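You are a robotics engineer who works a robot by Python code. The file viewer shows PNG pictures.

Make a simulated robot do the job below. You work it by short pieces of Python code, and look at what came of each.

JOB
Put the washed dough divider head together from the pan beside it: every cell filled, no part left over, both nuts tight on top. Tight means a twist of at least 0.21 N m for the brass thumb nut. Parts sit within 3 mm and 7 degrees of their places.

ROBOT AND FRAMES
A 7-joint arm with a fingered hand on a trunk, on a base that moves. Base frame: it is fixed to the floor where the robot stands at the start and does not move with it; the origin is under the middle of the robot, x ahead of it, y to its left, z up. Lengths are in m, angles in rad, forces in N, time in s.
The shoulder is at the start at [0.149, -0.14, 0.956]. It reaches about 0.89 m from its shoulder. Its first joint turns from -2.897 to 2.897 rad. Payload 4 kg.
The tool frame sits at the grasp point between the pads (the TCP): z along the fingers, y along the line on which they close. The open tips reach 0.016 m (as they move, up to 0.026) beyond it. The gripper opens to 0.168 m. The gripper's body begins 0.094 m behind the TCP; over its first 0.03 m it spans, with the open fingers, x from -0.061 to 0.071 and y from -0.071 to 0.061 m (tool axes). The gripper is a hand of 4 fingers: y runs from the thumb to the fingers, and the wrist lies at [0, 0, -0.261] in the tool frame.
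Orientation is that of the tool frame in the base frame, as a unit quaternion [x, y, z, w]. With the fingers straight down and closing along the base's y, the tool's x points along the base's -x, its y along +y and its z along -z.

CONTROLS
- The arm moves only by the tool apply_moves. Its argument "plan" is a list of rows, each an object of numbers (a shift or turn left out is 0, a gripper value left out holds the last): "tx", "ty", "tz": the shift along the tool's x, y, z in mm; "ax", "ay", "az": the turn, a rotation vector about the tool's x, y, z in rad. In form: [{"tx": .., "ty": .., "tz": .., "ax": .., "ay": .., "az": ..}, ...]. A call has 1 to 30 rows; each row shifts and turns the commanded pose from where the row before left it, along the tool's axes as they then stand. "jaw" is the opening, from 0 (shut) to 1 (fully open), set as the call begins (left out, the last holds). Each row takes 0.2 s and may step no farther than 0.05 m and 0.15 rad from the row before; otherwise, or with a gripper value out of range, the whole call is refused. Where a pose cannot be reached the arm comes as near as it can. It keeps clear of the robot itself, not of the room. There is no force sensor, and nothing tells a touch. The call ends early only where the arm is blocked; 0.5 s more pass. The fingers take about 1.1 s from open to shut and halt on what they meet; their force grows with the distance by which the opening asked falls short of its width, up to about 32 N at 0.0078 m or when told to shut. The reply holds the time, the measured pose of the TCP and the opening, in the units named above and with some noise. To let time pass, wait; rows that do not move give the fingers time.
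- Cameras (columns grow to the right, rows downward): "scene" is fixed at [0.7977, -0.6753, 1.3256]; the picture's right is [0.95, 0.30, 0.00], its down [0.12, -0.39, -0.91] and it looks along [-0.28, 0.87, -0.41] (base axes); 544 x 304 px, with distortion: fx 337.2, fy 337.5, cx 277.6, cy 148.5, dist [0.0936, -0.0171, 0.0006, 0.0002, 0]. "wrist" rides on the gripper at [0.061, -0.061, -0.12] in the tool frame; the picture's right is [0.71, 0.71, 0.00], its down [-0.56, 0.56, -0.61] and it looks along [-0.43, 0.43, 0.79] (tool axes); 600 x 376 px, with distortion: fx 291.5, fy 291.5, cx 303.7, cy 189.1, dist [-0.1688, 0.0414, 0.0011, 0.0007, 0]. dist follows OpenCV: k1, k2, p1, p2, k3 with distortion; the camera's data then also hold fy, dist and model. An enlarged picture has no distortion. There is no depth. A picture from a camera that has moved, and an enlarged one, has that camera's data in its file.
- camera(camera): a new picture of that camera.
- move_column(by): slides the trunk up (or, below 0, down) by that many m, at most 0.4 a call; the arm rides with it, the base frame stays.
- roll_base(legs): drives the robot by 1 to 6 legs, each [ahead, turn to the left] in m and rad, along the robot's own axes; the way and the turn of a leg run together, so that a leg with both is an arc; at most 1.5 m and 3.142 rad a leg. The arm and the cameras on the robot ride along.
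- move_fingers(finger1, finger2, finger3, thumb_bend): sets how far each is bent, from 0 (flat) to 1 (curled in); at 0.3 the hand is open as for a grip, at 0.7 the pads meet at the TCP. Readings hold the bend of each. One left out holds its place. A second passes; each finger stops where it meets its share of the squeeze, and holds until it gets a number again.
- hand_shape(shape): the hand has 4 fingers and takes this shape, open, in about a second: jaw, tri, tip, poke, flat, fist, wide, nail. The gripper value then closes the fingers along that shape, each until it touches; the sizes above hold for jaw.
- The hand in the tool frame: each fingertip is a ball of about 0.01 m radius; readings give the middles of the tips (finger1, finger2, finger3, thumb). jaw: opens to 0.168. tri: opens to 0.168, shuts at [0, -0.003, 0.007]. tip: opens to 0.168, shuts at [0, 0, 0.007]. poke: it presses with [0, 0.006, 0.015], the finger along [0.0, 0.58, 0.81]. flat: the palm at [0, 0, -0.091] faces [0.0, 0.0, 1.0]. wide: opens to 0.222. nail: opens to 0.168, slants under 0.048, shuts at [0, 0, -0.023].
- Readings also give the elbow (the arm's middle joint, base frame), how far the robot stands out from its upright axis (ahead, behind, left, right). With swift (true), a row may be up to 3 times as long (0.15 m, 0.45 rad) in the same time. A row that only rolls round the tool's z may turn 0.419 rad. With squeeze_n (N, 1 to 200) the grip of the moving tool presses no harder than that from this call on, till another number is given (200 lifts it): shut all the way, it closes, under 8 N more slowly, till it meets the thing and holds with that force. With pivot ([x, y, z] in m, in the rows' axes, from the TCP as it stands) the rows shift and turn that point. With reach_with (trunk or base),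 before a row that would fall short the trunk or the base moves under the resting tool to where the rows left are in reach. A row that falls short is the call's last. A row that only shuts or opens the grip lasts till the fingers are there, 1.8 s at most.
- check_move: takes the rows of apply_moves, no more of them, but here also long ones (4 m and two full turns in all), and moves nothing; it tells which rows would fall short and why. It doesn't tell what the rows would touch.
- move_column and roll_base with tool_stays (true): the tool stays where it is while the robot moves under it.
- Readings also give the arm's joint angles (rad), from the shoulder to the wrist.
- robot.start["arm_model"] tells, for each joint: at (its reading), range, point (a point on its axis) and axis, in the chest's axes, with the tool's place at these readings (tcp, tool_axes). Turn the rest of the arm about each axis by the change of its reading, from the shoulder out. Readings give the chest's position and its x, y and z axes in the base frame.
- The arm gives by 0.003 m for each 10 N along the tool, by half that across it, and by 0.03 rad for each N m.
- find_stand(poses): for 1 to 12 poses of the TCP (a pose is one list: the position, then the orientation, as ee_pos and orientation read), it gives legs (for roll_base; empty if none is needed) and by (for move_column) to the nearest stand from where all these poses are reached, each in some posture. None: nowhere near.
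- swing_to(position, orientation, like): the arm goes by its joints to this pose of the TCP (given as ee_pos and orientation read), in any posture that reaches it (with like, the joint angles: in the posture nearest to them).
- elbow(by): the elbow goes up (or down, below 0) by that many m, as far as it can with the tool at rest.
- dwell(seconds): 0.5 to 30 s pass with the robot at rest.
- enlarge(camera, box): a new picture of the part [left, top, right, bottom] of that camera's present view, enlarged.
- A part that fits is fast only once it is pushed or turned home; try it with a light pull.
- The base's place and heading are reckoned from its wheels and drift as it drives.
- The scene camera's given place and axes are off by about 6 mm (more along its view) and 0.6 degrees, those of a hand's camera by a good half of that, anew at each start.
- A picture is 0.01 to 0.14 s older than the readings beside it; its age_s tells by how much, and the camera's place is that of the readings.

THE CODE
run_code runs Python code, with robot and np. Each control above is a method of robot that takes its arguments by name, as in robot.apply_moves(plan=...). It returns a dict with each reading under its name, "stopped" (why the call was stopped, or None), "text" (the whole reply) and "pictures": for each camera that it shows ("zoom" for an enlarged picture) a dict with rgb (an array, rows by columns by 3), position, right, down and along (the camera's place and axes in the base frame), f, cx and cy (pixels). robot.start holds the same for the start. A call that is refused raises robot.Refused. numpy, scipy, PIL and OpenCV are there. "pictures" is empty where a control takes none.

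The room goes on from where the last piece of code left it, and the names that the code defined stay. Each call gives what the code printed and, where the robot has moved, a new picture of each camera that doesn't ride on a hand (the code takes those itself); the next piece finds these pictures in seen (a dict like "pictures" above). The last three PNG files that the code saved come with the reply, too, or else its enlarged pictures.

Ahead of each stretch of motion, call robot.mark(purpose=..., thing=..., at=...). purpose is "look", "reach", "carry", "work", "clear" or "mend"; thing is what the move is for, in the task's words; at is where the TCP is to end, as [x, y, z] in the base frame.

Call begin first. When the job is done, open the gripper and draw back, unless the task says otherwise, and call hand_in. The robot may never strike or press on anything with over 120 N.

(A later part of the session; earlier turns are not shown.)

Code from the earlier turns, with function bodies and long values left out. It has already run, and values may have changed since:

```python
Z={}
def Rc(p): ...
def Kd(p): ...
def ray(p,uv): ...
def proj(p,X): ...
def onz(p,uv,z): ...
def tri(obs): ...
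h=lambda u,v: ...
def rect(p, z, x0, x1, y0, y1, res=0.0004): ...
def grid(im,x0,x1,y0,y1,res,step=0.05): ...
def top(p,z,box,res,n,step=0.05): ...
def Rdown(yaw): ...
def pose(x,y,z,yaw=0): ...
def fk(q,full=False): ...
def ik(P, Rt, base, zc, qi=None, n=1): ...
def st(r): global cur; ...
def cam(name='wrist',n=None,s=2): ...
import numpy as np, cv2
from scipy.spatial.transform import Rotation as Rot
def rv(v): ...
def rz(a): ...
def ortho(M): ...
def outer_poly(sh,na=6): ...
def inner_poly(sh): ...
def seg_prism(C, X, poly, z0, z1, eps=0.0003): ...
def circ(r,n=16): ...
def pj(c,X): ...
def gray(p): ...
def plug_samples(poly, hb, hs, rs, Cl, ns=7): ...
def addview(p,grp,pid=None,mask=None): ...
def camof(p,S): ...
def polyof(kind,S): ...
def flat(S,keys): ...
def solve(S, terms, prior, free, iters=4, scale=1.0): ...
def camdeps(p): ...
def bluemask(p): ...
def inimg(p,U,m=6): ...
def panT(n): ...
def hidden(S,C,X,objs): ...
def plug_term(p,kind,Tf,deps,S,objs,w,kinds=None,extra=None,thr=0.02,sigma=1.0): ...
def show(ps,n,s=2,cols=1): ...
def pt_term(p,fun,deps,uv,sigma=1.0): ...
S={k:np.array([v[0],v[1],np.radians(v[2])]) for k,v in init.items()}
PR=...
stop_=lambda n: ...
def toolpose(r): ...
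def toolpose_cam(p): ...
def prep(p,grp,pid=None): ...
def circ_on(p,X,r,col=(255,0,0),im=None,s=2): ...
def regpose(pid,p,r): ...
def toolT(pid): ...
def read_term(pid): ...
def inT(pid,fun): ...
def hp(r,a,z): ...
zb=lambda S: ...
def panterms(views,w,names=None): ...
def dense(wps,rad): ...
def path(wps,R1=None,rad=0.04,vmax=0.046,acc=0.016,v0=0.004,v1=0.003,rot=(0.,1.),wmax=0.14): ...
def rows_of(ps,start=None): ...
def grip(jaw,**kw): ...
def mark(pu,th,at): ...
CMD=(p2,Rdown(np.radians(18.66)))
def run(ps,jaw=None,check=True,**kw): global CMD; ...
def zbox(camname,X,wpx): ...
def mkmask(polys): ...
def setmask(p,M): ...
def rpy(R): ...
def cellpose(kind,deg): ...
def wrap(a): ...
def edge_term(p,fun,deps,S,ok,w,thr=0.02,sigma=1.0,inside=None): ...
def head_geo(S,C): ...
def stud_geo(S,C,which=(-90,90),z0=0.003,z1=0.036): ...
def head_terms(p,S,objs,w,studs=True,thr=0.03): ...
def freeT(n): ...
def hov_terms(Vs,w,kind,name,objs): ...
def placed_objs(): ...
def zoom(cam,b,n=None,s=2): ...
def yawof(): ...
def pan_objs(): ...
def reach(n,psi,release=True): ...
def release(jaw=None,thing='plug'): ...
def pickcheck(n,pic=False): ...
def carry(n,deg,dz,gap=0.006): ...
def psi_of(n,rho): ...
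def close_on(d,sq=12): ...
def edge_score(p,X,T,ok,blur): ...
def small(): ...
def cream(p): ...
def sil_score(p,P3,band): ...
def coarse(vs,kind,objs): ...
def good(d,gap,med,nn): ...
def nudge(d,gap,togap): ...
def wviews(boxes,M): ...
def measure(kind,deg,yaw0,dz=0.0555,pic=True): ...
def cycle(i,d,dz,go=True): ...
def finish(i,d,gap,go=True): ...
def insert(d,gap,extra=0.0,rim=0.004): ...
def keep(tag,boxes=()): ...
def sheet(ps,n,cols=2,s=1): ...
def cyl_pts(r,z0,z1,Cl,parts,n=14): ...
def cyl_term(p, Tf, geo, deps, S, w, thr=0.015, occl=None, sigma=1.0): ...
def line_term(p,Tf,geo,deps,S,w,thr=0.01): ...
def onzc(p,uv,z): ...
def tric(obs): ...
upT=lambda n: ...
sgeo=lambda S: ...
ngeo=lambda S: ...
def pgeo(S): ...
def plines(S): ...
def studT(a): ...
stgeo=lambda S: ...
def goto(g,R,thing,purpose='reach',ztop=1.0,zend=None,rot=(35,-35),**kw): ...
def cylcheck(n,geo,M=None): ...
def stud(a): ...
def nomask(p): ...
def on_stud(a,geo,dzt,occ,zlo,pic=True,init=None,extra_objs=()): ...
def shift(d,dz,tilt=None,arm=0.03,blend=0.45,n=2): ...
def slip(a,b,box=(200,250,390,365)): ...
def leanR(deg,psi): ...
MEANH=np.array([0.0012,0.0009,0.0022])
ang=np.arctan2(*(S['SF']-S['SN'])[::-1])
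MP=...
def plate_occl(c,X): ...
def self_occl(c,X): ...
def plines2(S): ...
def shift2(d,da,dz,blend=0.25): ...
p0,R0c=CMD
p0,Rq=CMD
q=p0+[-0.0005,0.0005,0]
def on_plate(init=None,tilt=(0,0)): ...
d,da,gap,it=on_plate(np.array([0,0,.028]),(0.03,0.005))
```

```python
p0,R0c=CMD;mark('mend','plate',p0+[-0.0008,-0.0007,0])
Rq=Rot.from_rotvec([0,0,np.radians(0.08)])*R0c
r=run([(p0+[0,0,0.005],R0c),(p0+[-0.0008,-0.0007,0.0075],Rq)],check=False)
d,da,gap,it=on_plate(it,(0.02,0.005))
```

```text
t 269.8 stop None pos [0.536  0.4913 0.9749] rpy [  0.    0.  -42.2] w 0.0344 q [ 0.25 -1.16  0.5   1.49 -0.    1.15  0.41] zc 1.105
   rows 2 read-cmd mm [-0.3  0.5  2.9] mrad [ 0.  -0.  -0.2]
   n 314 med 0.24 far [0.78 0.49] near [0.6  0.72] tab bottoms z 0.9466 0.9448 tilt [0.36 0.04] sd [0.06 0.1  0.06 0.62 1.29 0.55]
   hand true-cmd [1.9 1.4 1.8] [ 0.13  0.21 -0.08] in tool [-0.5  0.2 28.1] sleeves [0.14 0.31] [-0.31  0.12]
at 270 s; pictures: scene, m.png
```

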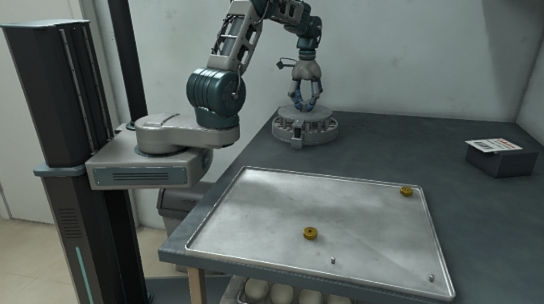

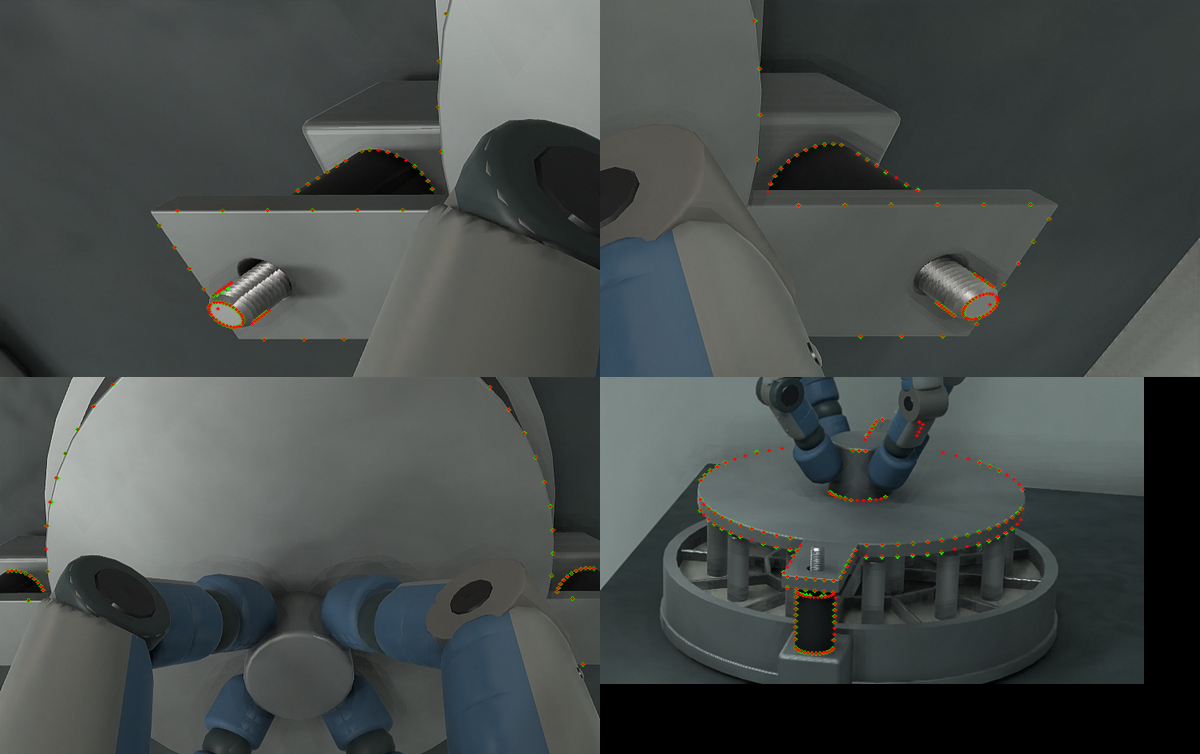

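```python
p0,Rq=CMD;q=p0+[0.0004,0.0004,0];mark('carry','plate',q-[0,0,0.0065])
r=run([(q-[0,0,z],Rq) for z in (0.003,0.0065)],check=False)
d,da,gap,it=on_plate(it,(0.0,0.0))
```

```text
t 270.7 stop None pos [0.5381 0.4919 0.9692] rpy [  0.07   0.15 -42.35] w 0.0344 q [ 0.25 -1.16  0.51  1.49 -0.    1.14  0.41] zc 1.105
   rows 2 read-cmd mm [1.4 0.7 3.7] mrad [ 2.6  1.1 -2.8]
   n 301 med 0.22 far [-0.17  0.26] near [0.62 0.54] tab bottoms z 0.9404 0.9401 tilt [0.06 0.19] sd [0.06 0.1  0.06 0.62 1.29 0.55]
   hand true-cmd [2.  1.3 2.8] [ 0.03  0.2  -0.16] in tool [-0.4  0.2 28.1] sleeves [0.11 0.29] [-0.34  0.11]
at 271 s; pictures: scene, m.png
```

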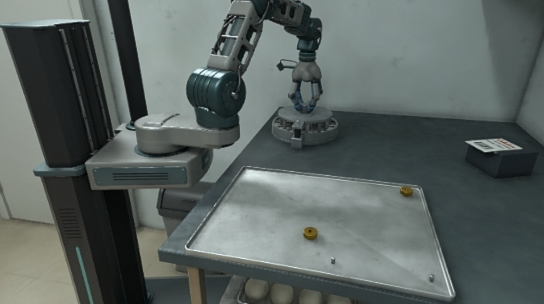

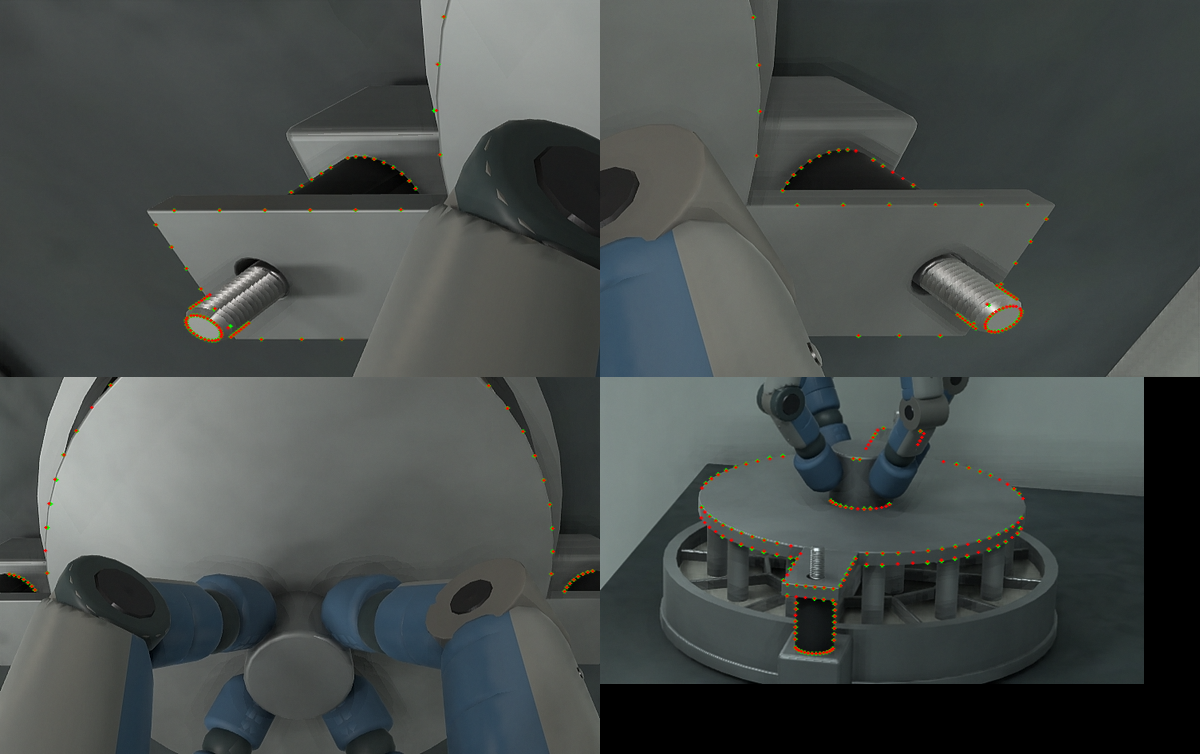

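```python
release(0.050/0.168,'plate')
MEANP=np.array([0.0009,0.0014,0.0015])
g=np.r_[S['n1'],0.8905]-MEANP
ps=path([np.r_[CMD[0][:2],1.015],np.r_[g[:2],0.95],g],Rdown(np.radians(48)),rad=[0.025,0.04],rot=(45,-40))
mark('reach','thumb nut',g);r=run(ps)
d,p=cylcheck('n1',ngeo)
e1=onzc(Z['head2'],h(233,120),0.869);e2=onzc(Z['head2'],h(1087,182),0.869);print('far table edge',e1,e2)
F=zoom('scene',[262,96,352,147],'a')
```

```text
t 271.7 stop None pos [0.5364 0.491  0.9679] rpy [  0.17   0.19 -42.35] w 0.0511 q [ 0.25 -1.16  0.51  1.5  -0.    1.13  0.41] zc 1.105
   tips [[35.2, 0.2, 7.6], [0.2, 34.7, 6.4], [-35.5, 0.1, 6.7], [0.1, -34.5, 5.6]]
t 276.4 stop None pos [ 0.6898 -0.1071  0.8929] rpy [ 0.05  0.1  48.01] w 0.0509 q [ 1.35 -0.94  0.44  1.9   0.    0.8  -2.5 ] zc 1.106
   rows 18 read-cmd mm [0.5 1.8 3.9] mrad [-0.8  1.8  0.1]
   pick n 63 med 0.85 part-tips mm [ 0.9 -1.6] true [ 0.6893 -0.1058  0.892 ] true-cmd [-0.  3.  3.] [ 0.06  0.05 -0.05]
far table edge [0.35412479 0.77998429 0.869     ] [0.69664666 0.80294886 0.869     ]
at 276 s; pictures: scene, k.png, a.png
```

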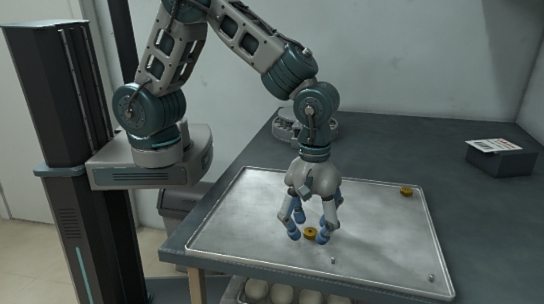

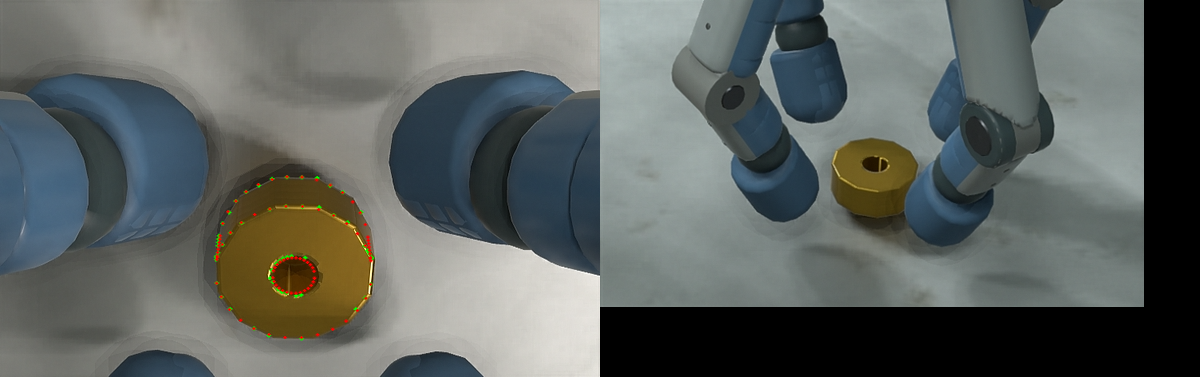

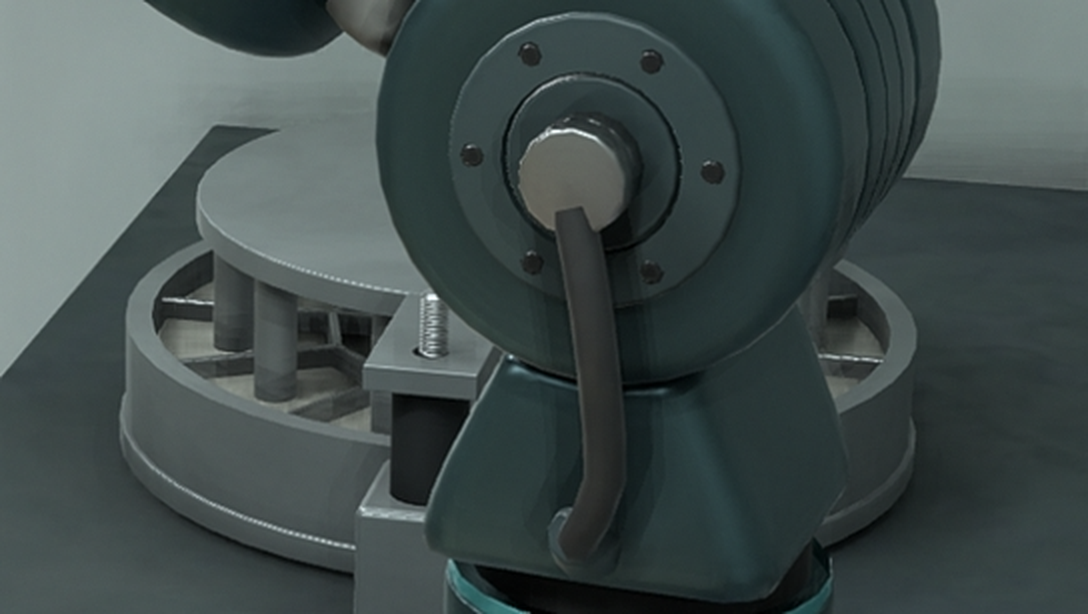

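```python
q=(CMD[0]+[0.0007,-0.0013,-0.004],CMD[1])
r=run([q]*6,jaw=0,squeeze_n=16,check=False);print((np.array(r['fingertips'])*1000).round(1).tolist())
a=zoom('wrist',[245,70,365,200]);b=zoom('scene',[268,200,358,251]);sheet([a,b],'k',1,2)
```

```text
t 278.0 stop None pos [ 0.6903 -0.1091  0.8888] rpy [ 0.    0.   48.01] w 0.024 q [ 1.35 -0.93  0.45  1.9   0.    0.79 -2.5 ] zc 1.106
   rows 6 read-cmd mm [0.3 1.1 3.8] mrad [ 0.  -0.   0.1]
[[19.0, 0.5, 7.0], [0.0, 20.8, 5.8], [-21.4, 1.0, 6.8], [0.3, -19.4, 6.2]]
at 278 s; pictures: scene, k.png
```

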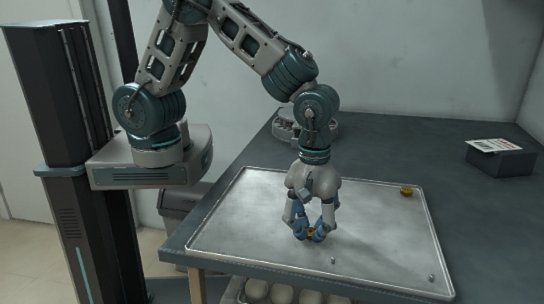

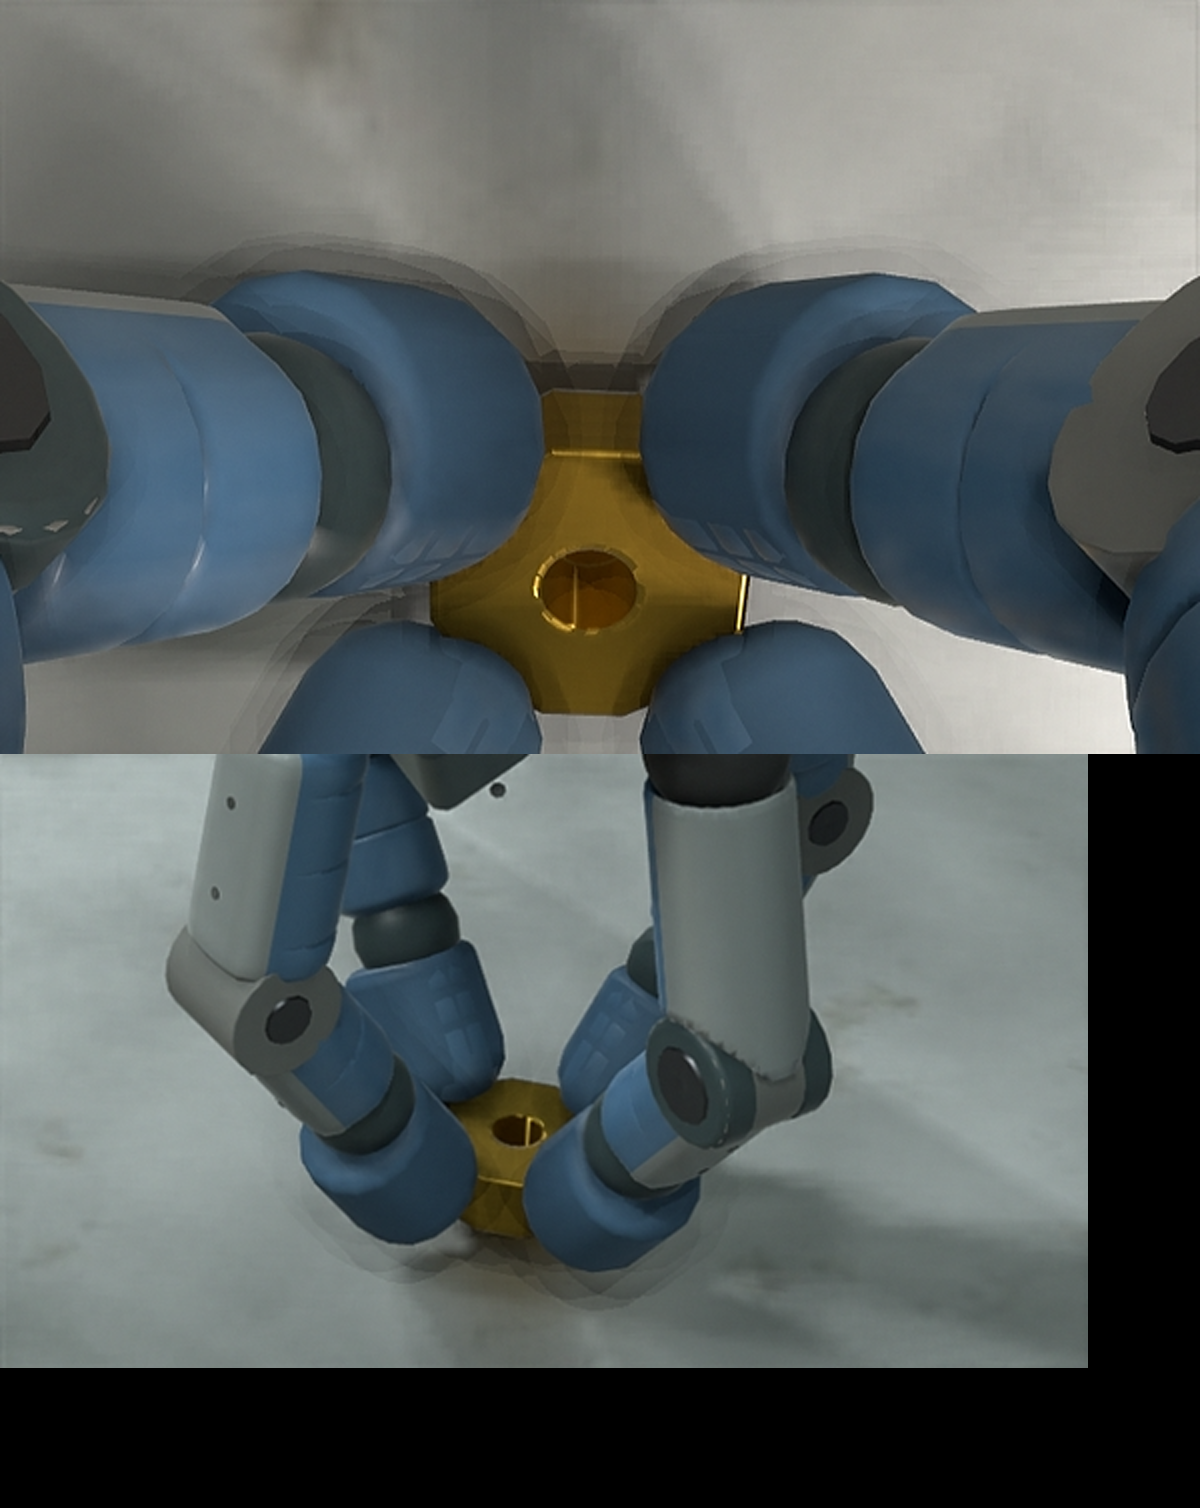

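```python
g=np.r_[S['SN'],0.9645+0.005+0.0165]-MEANH;p0=CMD[0];mid=p0[:2]+(g[:2]-p0[:2])*0.45
mark('carry','thumb nut',g-[0,0,0.005])
ps=path([np.r_[p0[:2],0.93],np.r_[mid,1.005],np.r_[g[:2],1.005],g],Rdown(np.radians(138)),rad=[0.03,0.08,0.02],rot=(25,-25))
r=run(ps);print((np.array(r['fingertips'])*1000).round(1).tolist())
def occ_plate(): return []
ngeo2=lambda S:[(0.0139,S['nd'][3],S['nd'][2],'sfnb'),(S['nd'][1]+.0003,0,S['nd'][2],'fn')]
a=zoom('wrist',[245,70,365,200]);b=zoom('scene',zbox('scene',np.r_[S['SN'],0.965],90));w=cam('wrist','w');sheet([a,b],'k',1,2)
```

```text
t 281.7 stop None pos [0.547  0.3488 0.9885] rpy [-3.6000e-01 -2.0000e-02  1.3816e+02] w 0.0224 q [ 0.71 -1.52  0.29  1.76  0.    1.09 -2.85] zc 1.105
   rows 16 read-cmd mm [1.  1.3 4.7] mrad [ 4.9 -4.   2.9]
[[11.9, -0.1, 4.0], [0.2, 14.3, 3.0], [-14.7, -0.1, 3.8], [0.1, -15.2, 3.5]]
at 282 s; pictures: scene, w.png, k.png
```

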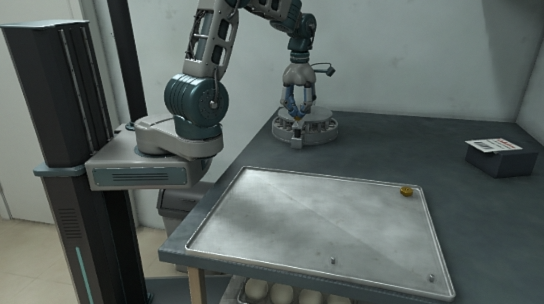

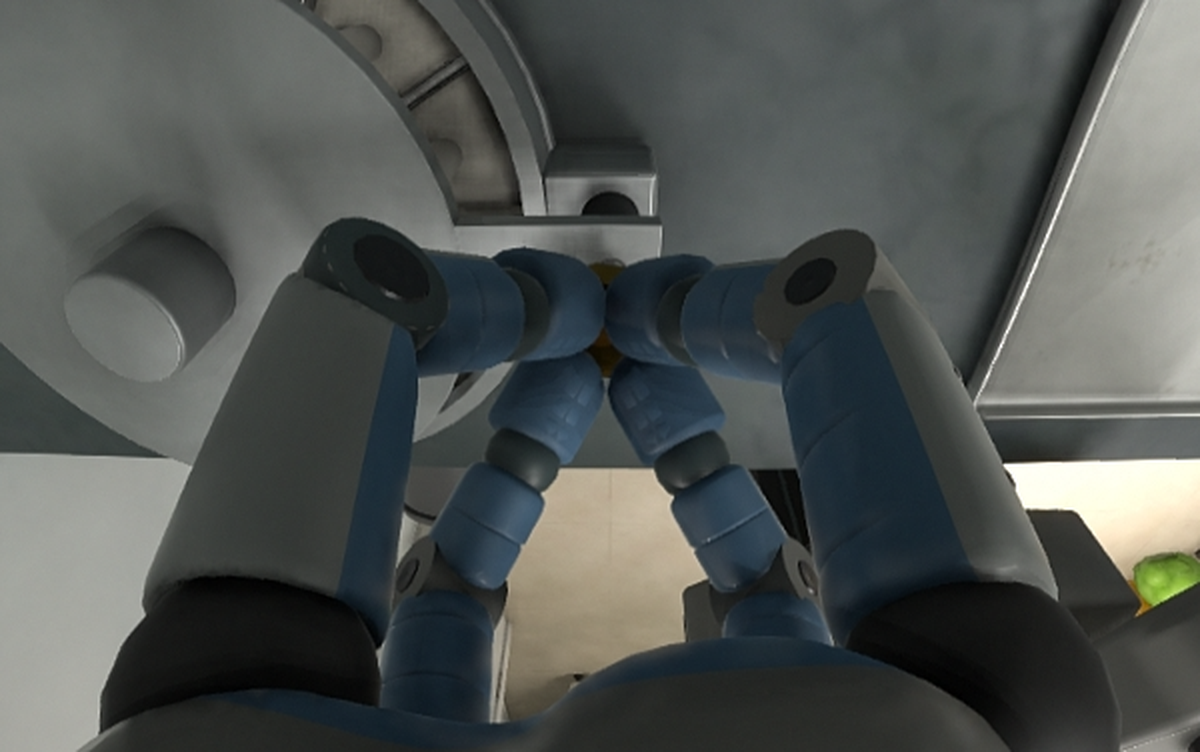

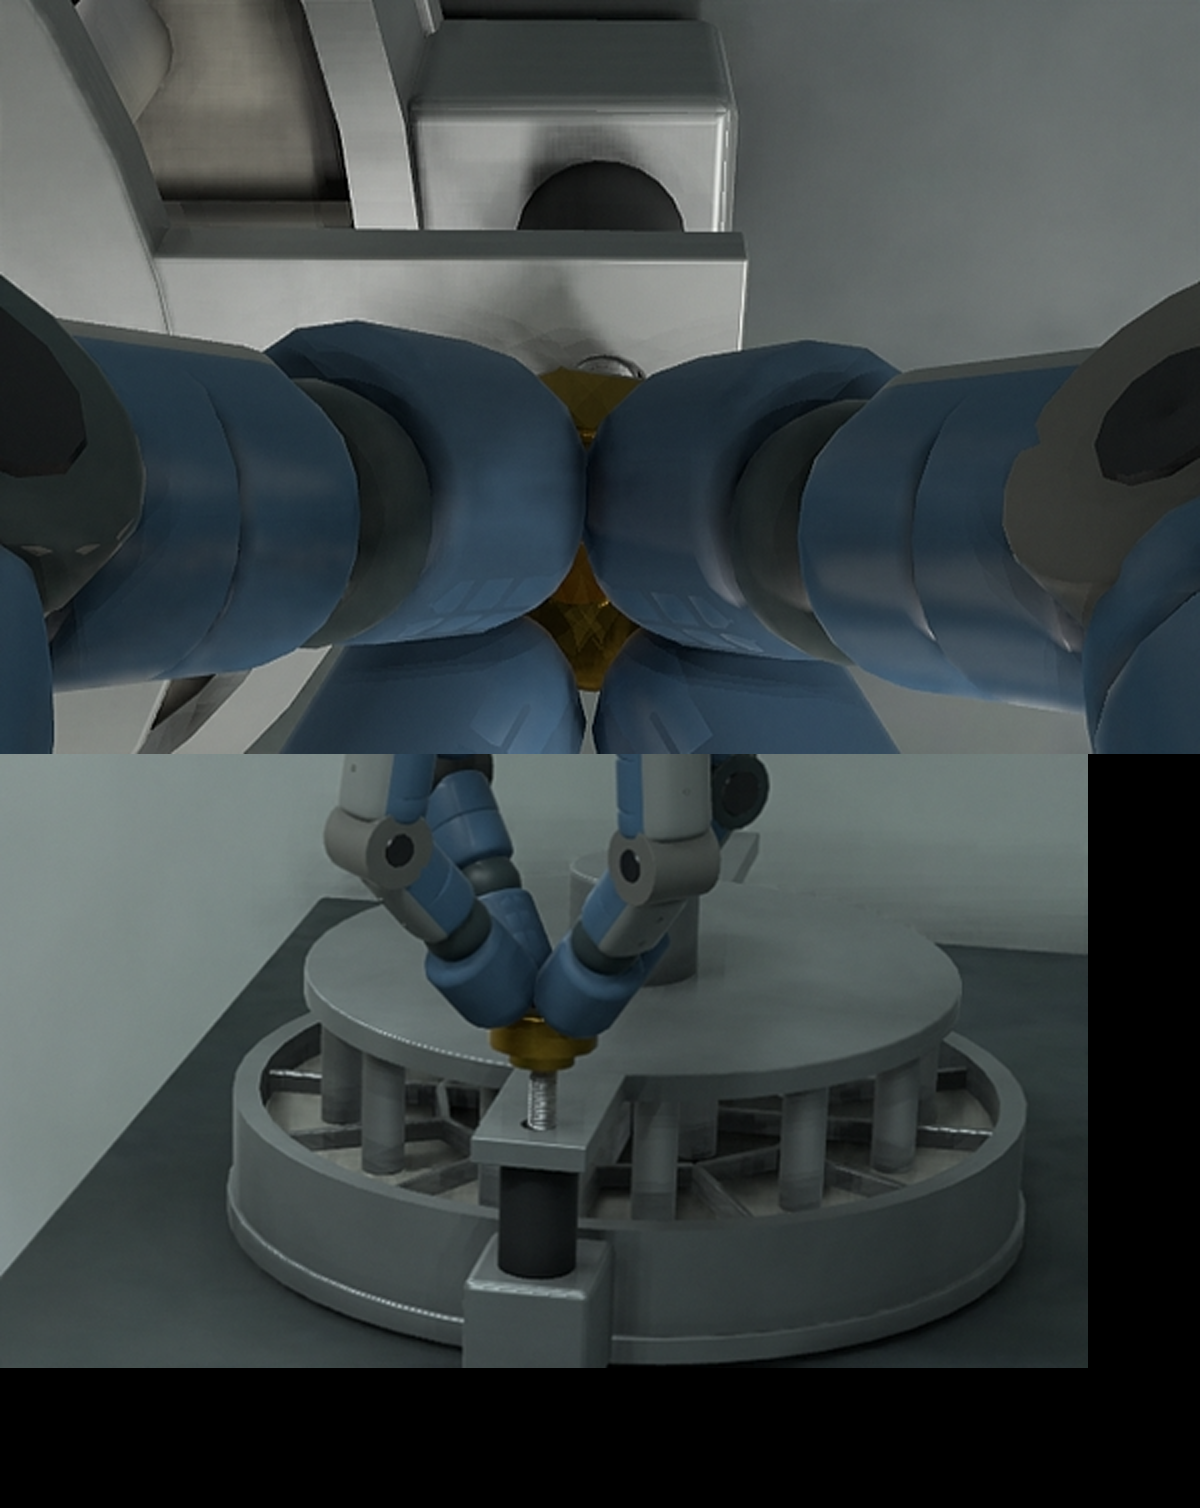

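```python
a=zoom('wrist',[256,90,356,190]);b=zoom('scene',[275,108,321,134]);sheet([a,b],'k',1,2)
print(b['f'],b['rgb'].shape)
prep(b,'scene');print(pj(camof(b,S),np.array([np.r_[S['SN'],z] for z in (0.9467,0.9645,0.968,0.979)]))*2)
```

```text
3991.2 (307, 544, 3)
[[534.78423734 407.98027133]
 [538.34892826 287.47590945]
 [539.0552881  263.59741768]
 [541.2870471  188.15281381]]
at 282 s; pictures: k.png
```

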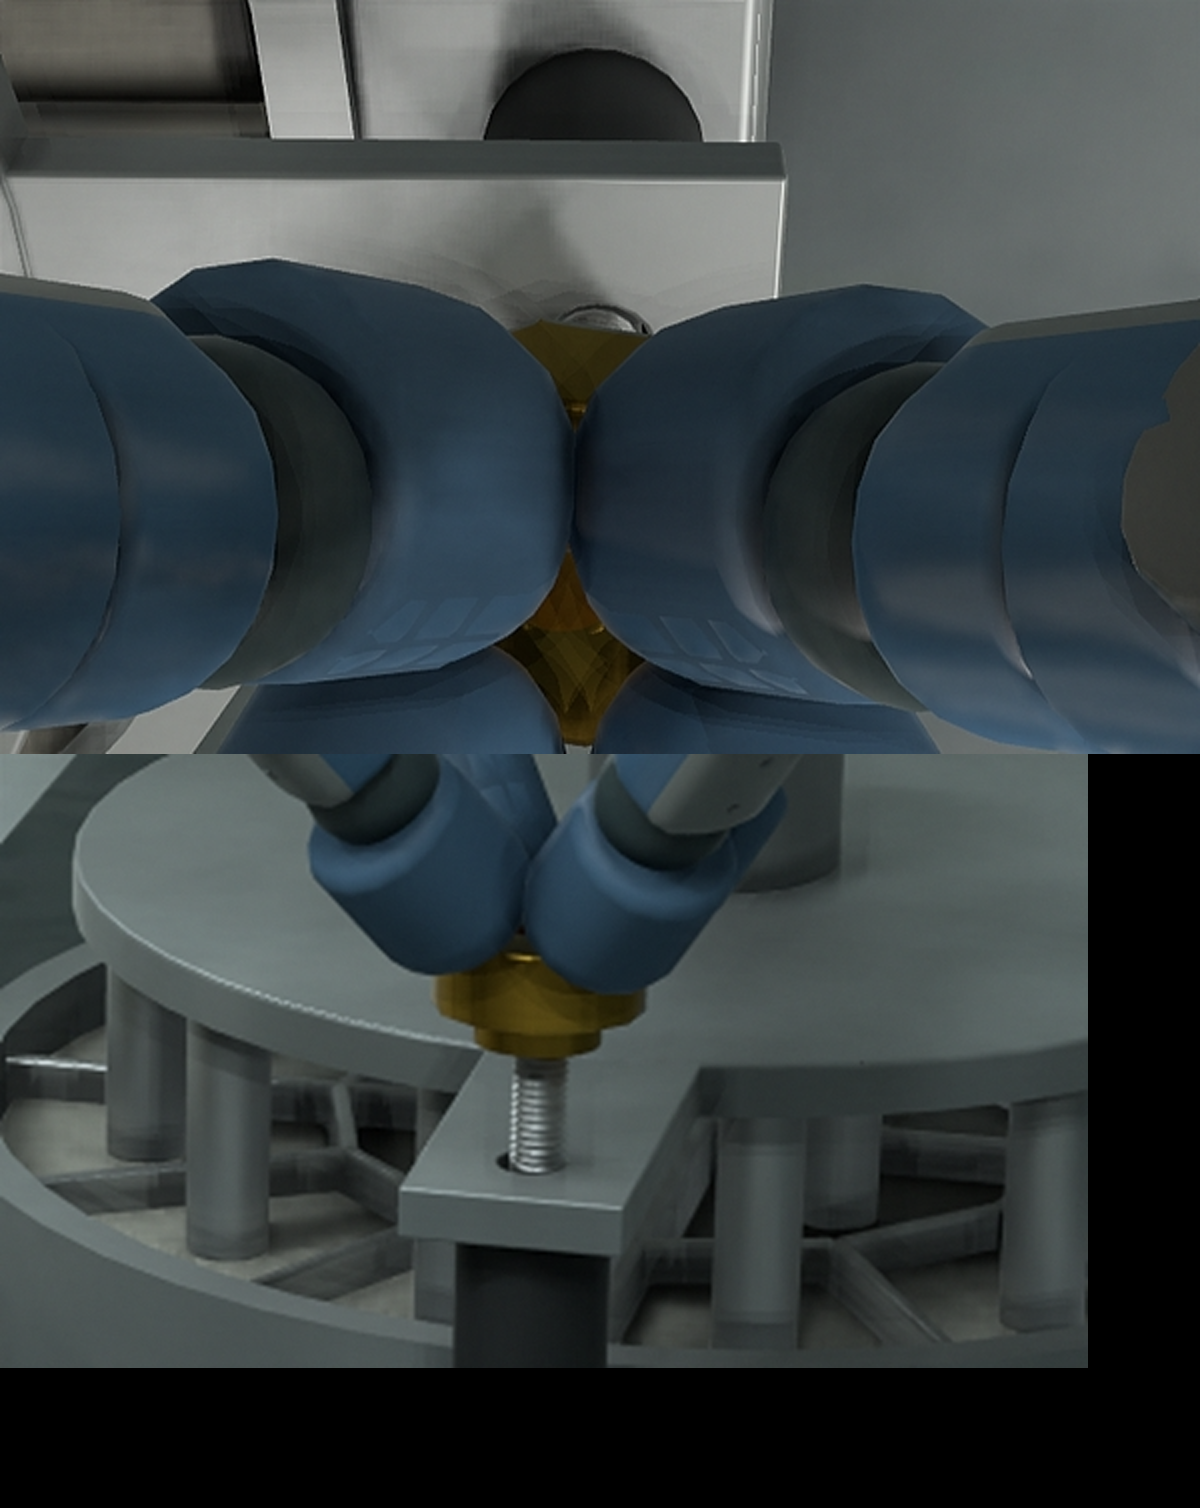

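```python
p0,Rq=CMD;mark('work','thumb nut',p0+[0,-0.0013,-0.002])
r=run([(p0+[0,-0.0013,0],Rq),(p0+[0,-0.0013,-0.002],Rq)],check=False);print((np.array(r['fingertips'])*1000).round(1).tolist())
def look2():
    a=zoom('wrist',[256,90,356,190]);b=zoom('scene',[275,108,321,134]);sheet([a,b],'k',1,2);return a,b
look2();
```

```text
t 282.2 stop None pos [0.5472 0.3487 0.9884] rpy [ -0.43  -0.16 138.16] w 0.0224 q [ 0.72 -1.52  0.28  1.76  0.    1.09 -2.86] zc 1.105
   rows 2 read-cmd mm [1.2 2.5 6.6] mrad [ 7.5 -2.9  2.9]
[[11.9, -0.1, 4.0], [0.2, 14.3, 3.0], [-14.7, -0.1, 3.8], [0.1, -15.2, 3.5]]
at 282 s; pictures: scene, k.png
```

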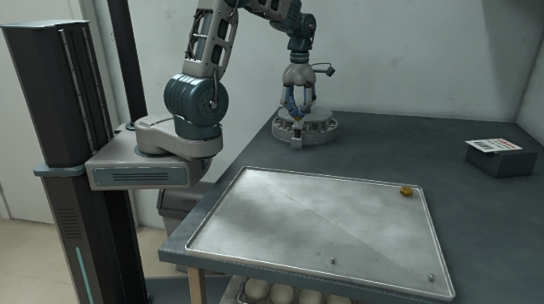

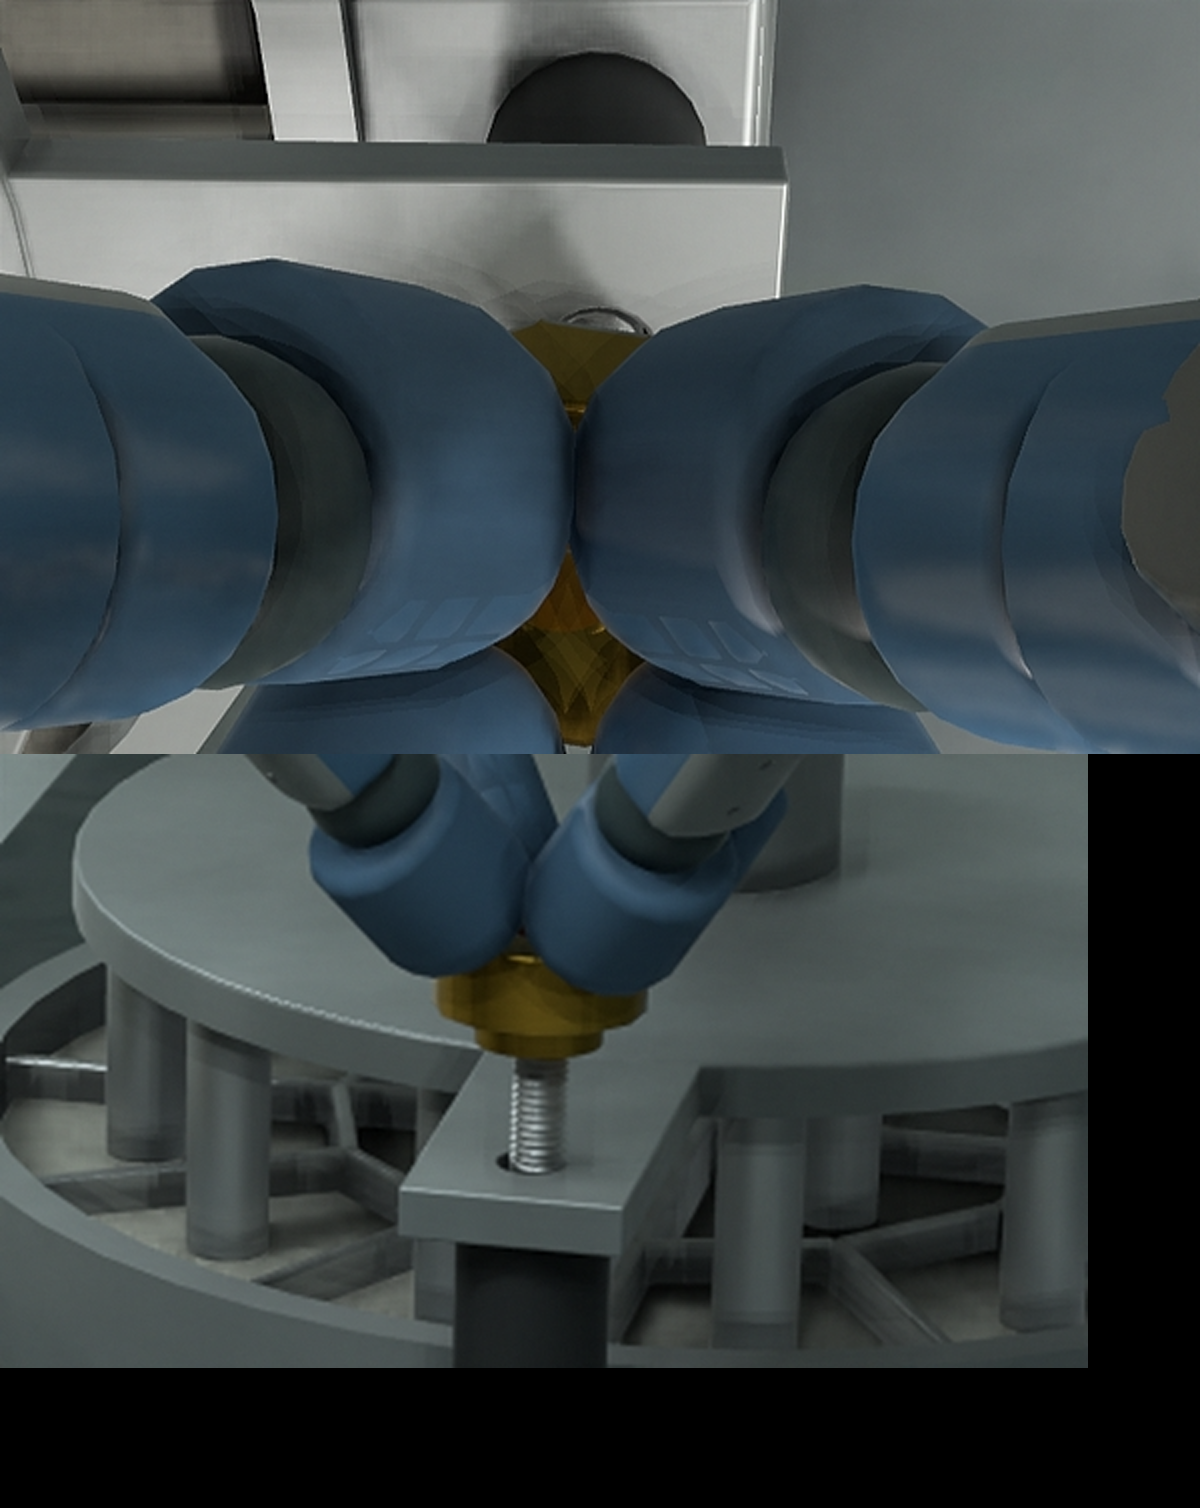

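```python
def turn_piv(ang,piv,dz=0.0,step=0.148):
    p0,R0c=CMD;c=p0+R0c.apply(piv);n=int(np.ceil(abs(ang)/step));ps=[]
    for k in range(1,n+1):
        Rk=Rot.from_rotvec([0,0,-ang*k/n])*R0c;ps.append((c-Rk.apply(piv)-[0,0,dz*k/n],Rk))
    return ps
mark('work','thumb nut',CMD[0])
r=run(turn_piv(np.pi/2,np.array([-0.0013,-0.0004,0])));print((np.array(r['fingertips'])*1000).round(1).tolist())
look2();
```

```text
t 284.8 stop None pos [0.5465 0.3472 0.9836] rpy [ 0.12 -0.3  47.75] w 0.0224 q [ 0.66 -1.46  0.25  1.82 -0.    1.07 -1.27] zc 1.105
   rows 11 read-cmd mm [2.4 0.5 1.8] mrad [ 5.3 -2.  -4.4]
[[11.9, -0.1, 4.0], [0.2, 14.3, 3.0], [-14.7, -0.1, 3.8], [0.1, -15.2, 3.5]]
at 285 s; pictures: scene, k.png
```

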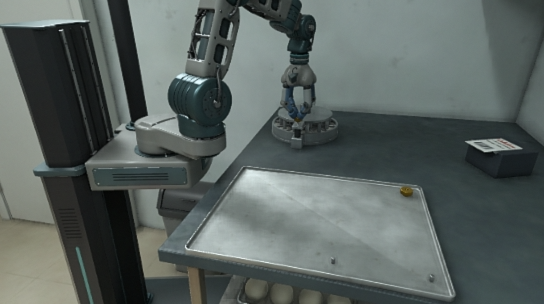

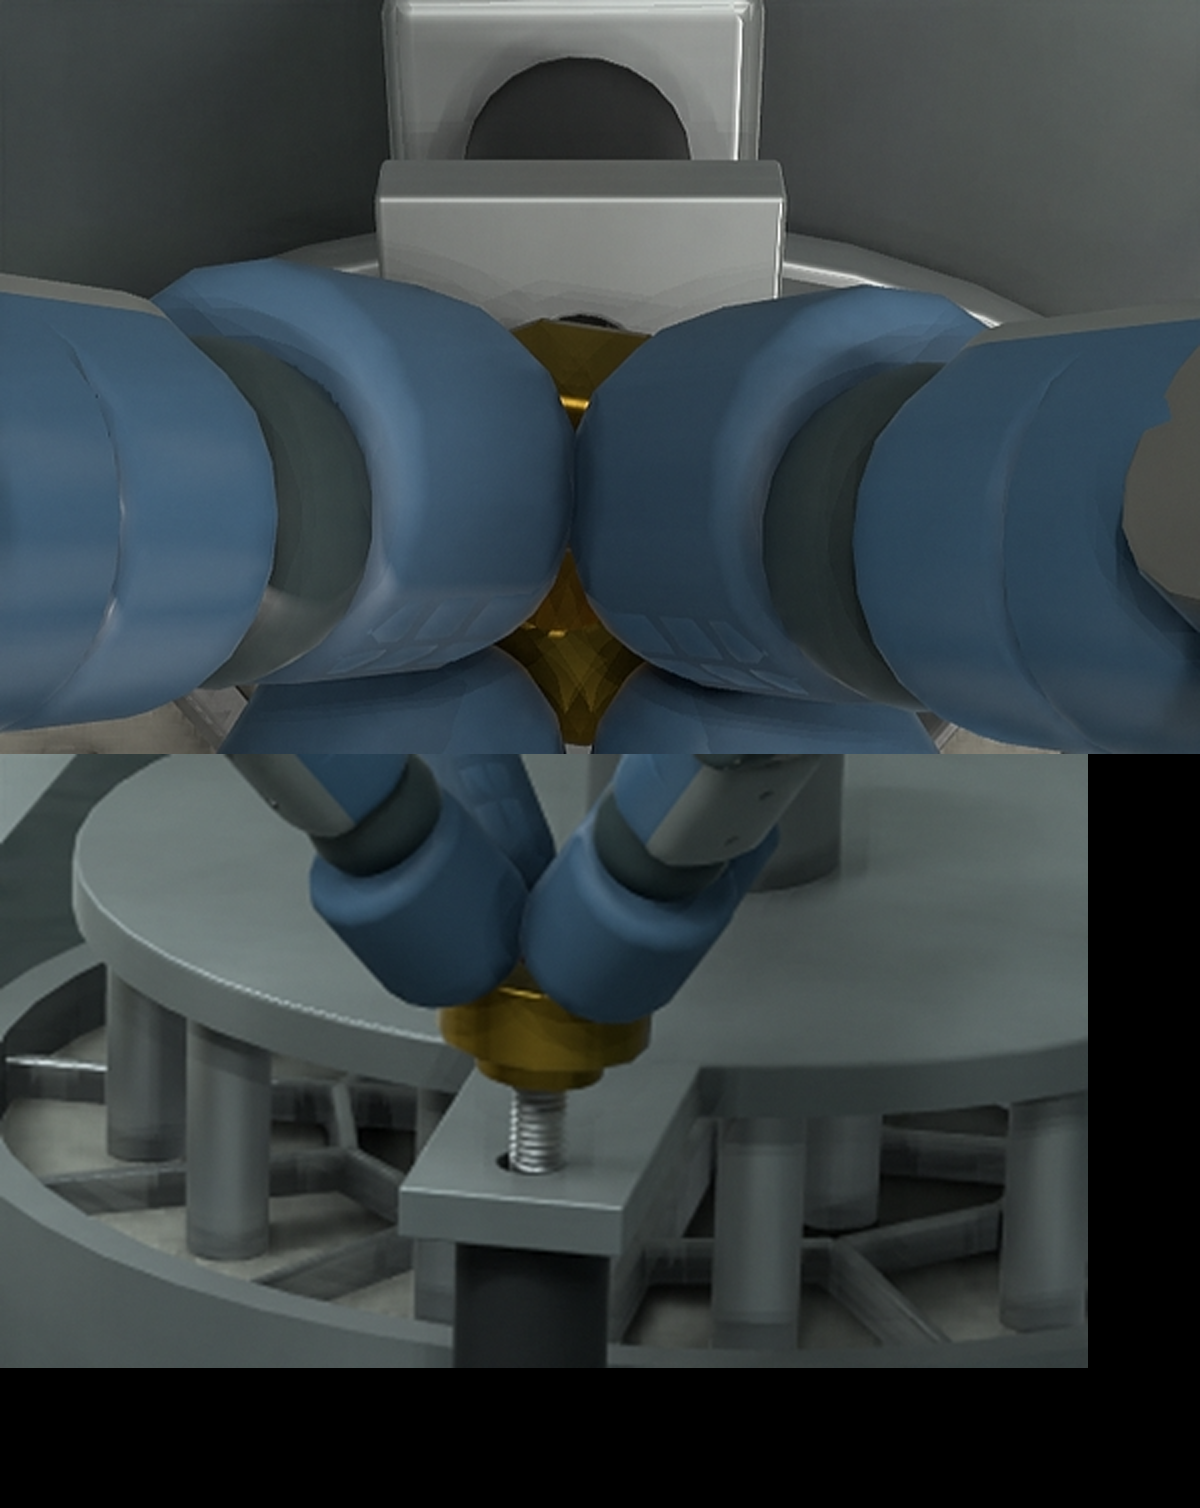

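```python
r=run(turn_piv(4.05,np.array([-0.0013,-0.0004,0]),dz=0.0035));print((np.array(r['fingertips'])*1000).round(1).tolist())
look2();
```

```text
t 290.9 stop None pos [0.5483 0.348  0.9812] rpy [-1.1000e-01 -1.2000e-01  1.7564e+02] w 0.0224 q [ 0.63 -1.42  0.25  1.84 -0.    1.05  2.77] zc 1.106
   rows 28 read-cmd mm [1.7 1.1 2.9] mrad [ 2.1  1.9 -5.4]
[[11.9, -0.1, 4.0], [0.2, 14.3, 3.0], [-14.7, -0.1, 3.8], [0.1, -15.2, 3.5]]
at 291 s; pictures: scene, k.png
```

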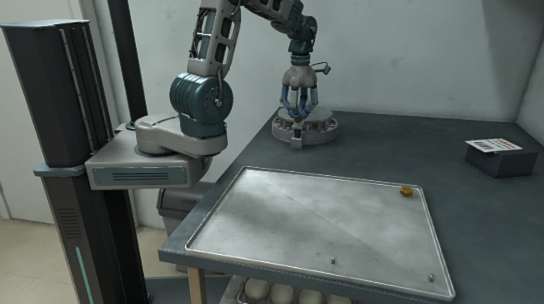

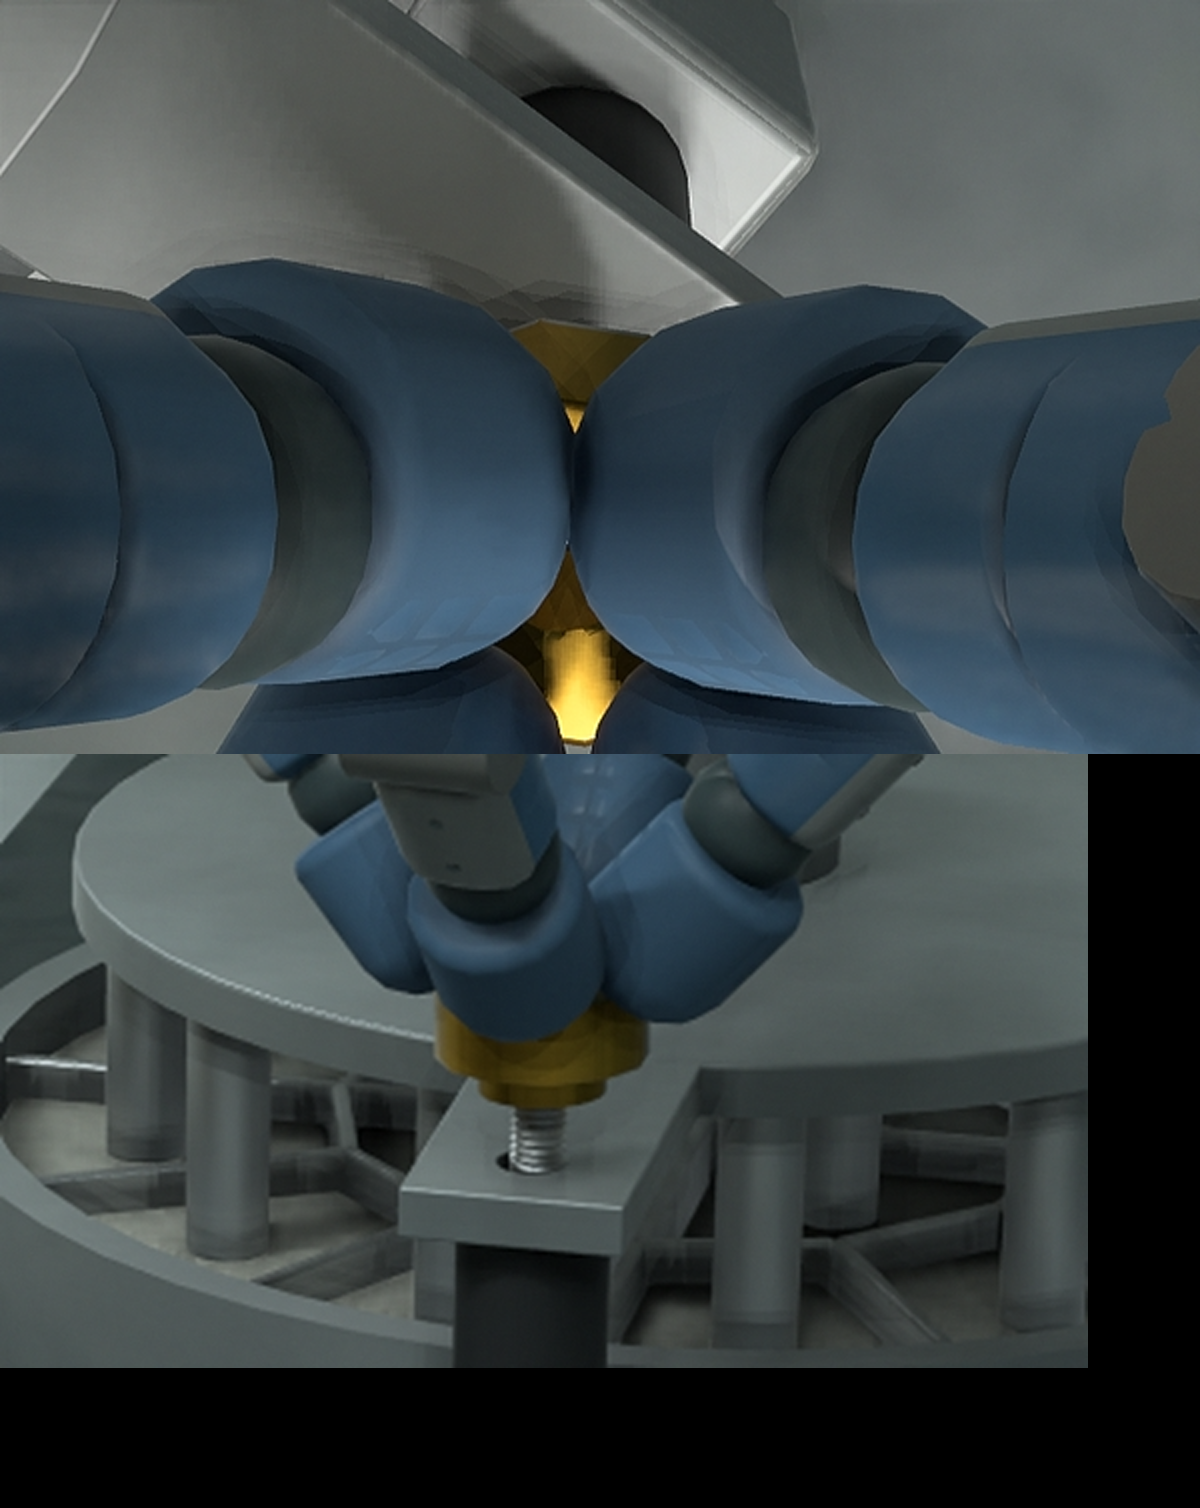

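```python
def roll(ang,end,first=0.5,step=0.41):
    # ang>0 clockwise from above; the shift goes into the slow first and last rows
    p0,R0c=CMD;s=np.sign(ang);rest=abs(ang)-0.28;n=int(np.ceil(rest/step));end=np.array(end)
    A=np.cumsum([0.14]+[rest/n]*n+[0.14]);mid=p0+(end-p0)*first
    return [((end if k==n+1 else mid),Rot.from_rotvec([0,0,-s*a])*R0c) for k,a in enumerate(A)]
_rows=rows_of
def rows_of(ps,start=None):
    rows=_rows(ps,start)
    for r in rows:
        for k in list(r):
            if abs(r[k])<1e-7: del r[k]
    return rows
NOPEN=0.044/0.168
mark('work','thumb nut',np.r_[S['SN'],0.971])
grip(NOPEN)
AXN=S['SN']-[0.0015,0.001]
r=run(roll(-5.6,np.r_[AXN,0.9708-0.002],first=0.5))
look2();
```

```text
t 291.8 stop None pos [0.5482 0.348  0.9817] rpy [-1.1000e-01 -1.2000e-01  1.7599e+02] w 0.044 q [ 0.63 -1.42  0.25  1.84 -0.    1.06  2.76] zc 1.106
   tips [[30.4, 0.3, 7.4], [-0.5, 31.1, 6.2], [-32.4, 0.5, 6.9], [-0.1, -31.0, 6.9]]
t 295.3 stop None pos [0.5464 0.3475 0.9732] rpy [1.1000e-01 4.0000e-02 1.3708e+02] w 0.0441 q [ 0.68 -1.48  0.29  1.81 -0.    1.05 -2.83] zc 1.104
   rows 15 read-cmd mm [0.7 0.1 4.4] mrad [-1.9  0.7  4.7]
at 295 s; pictures: scene, k.png
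```

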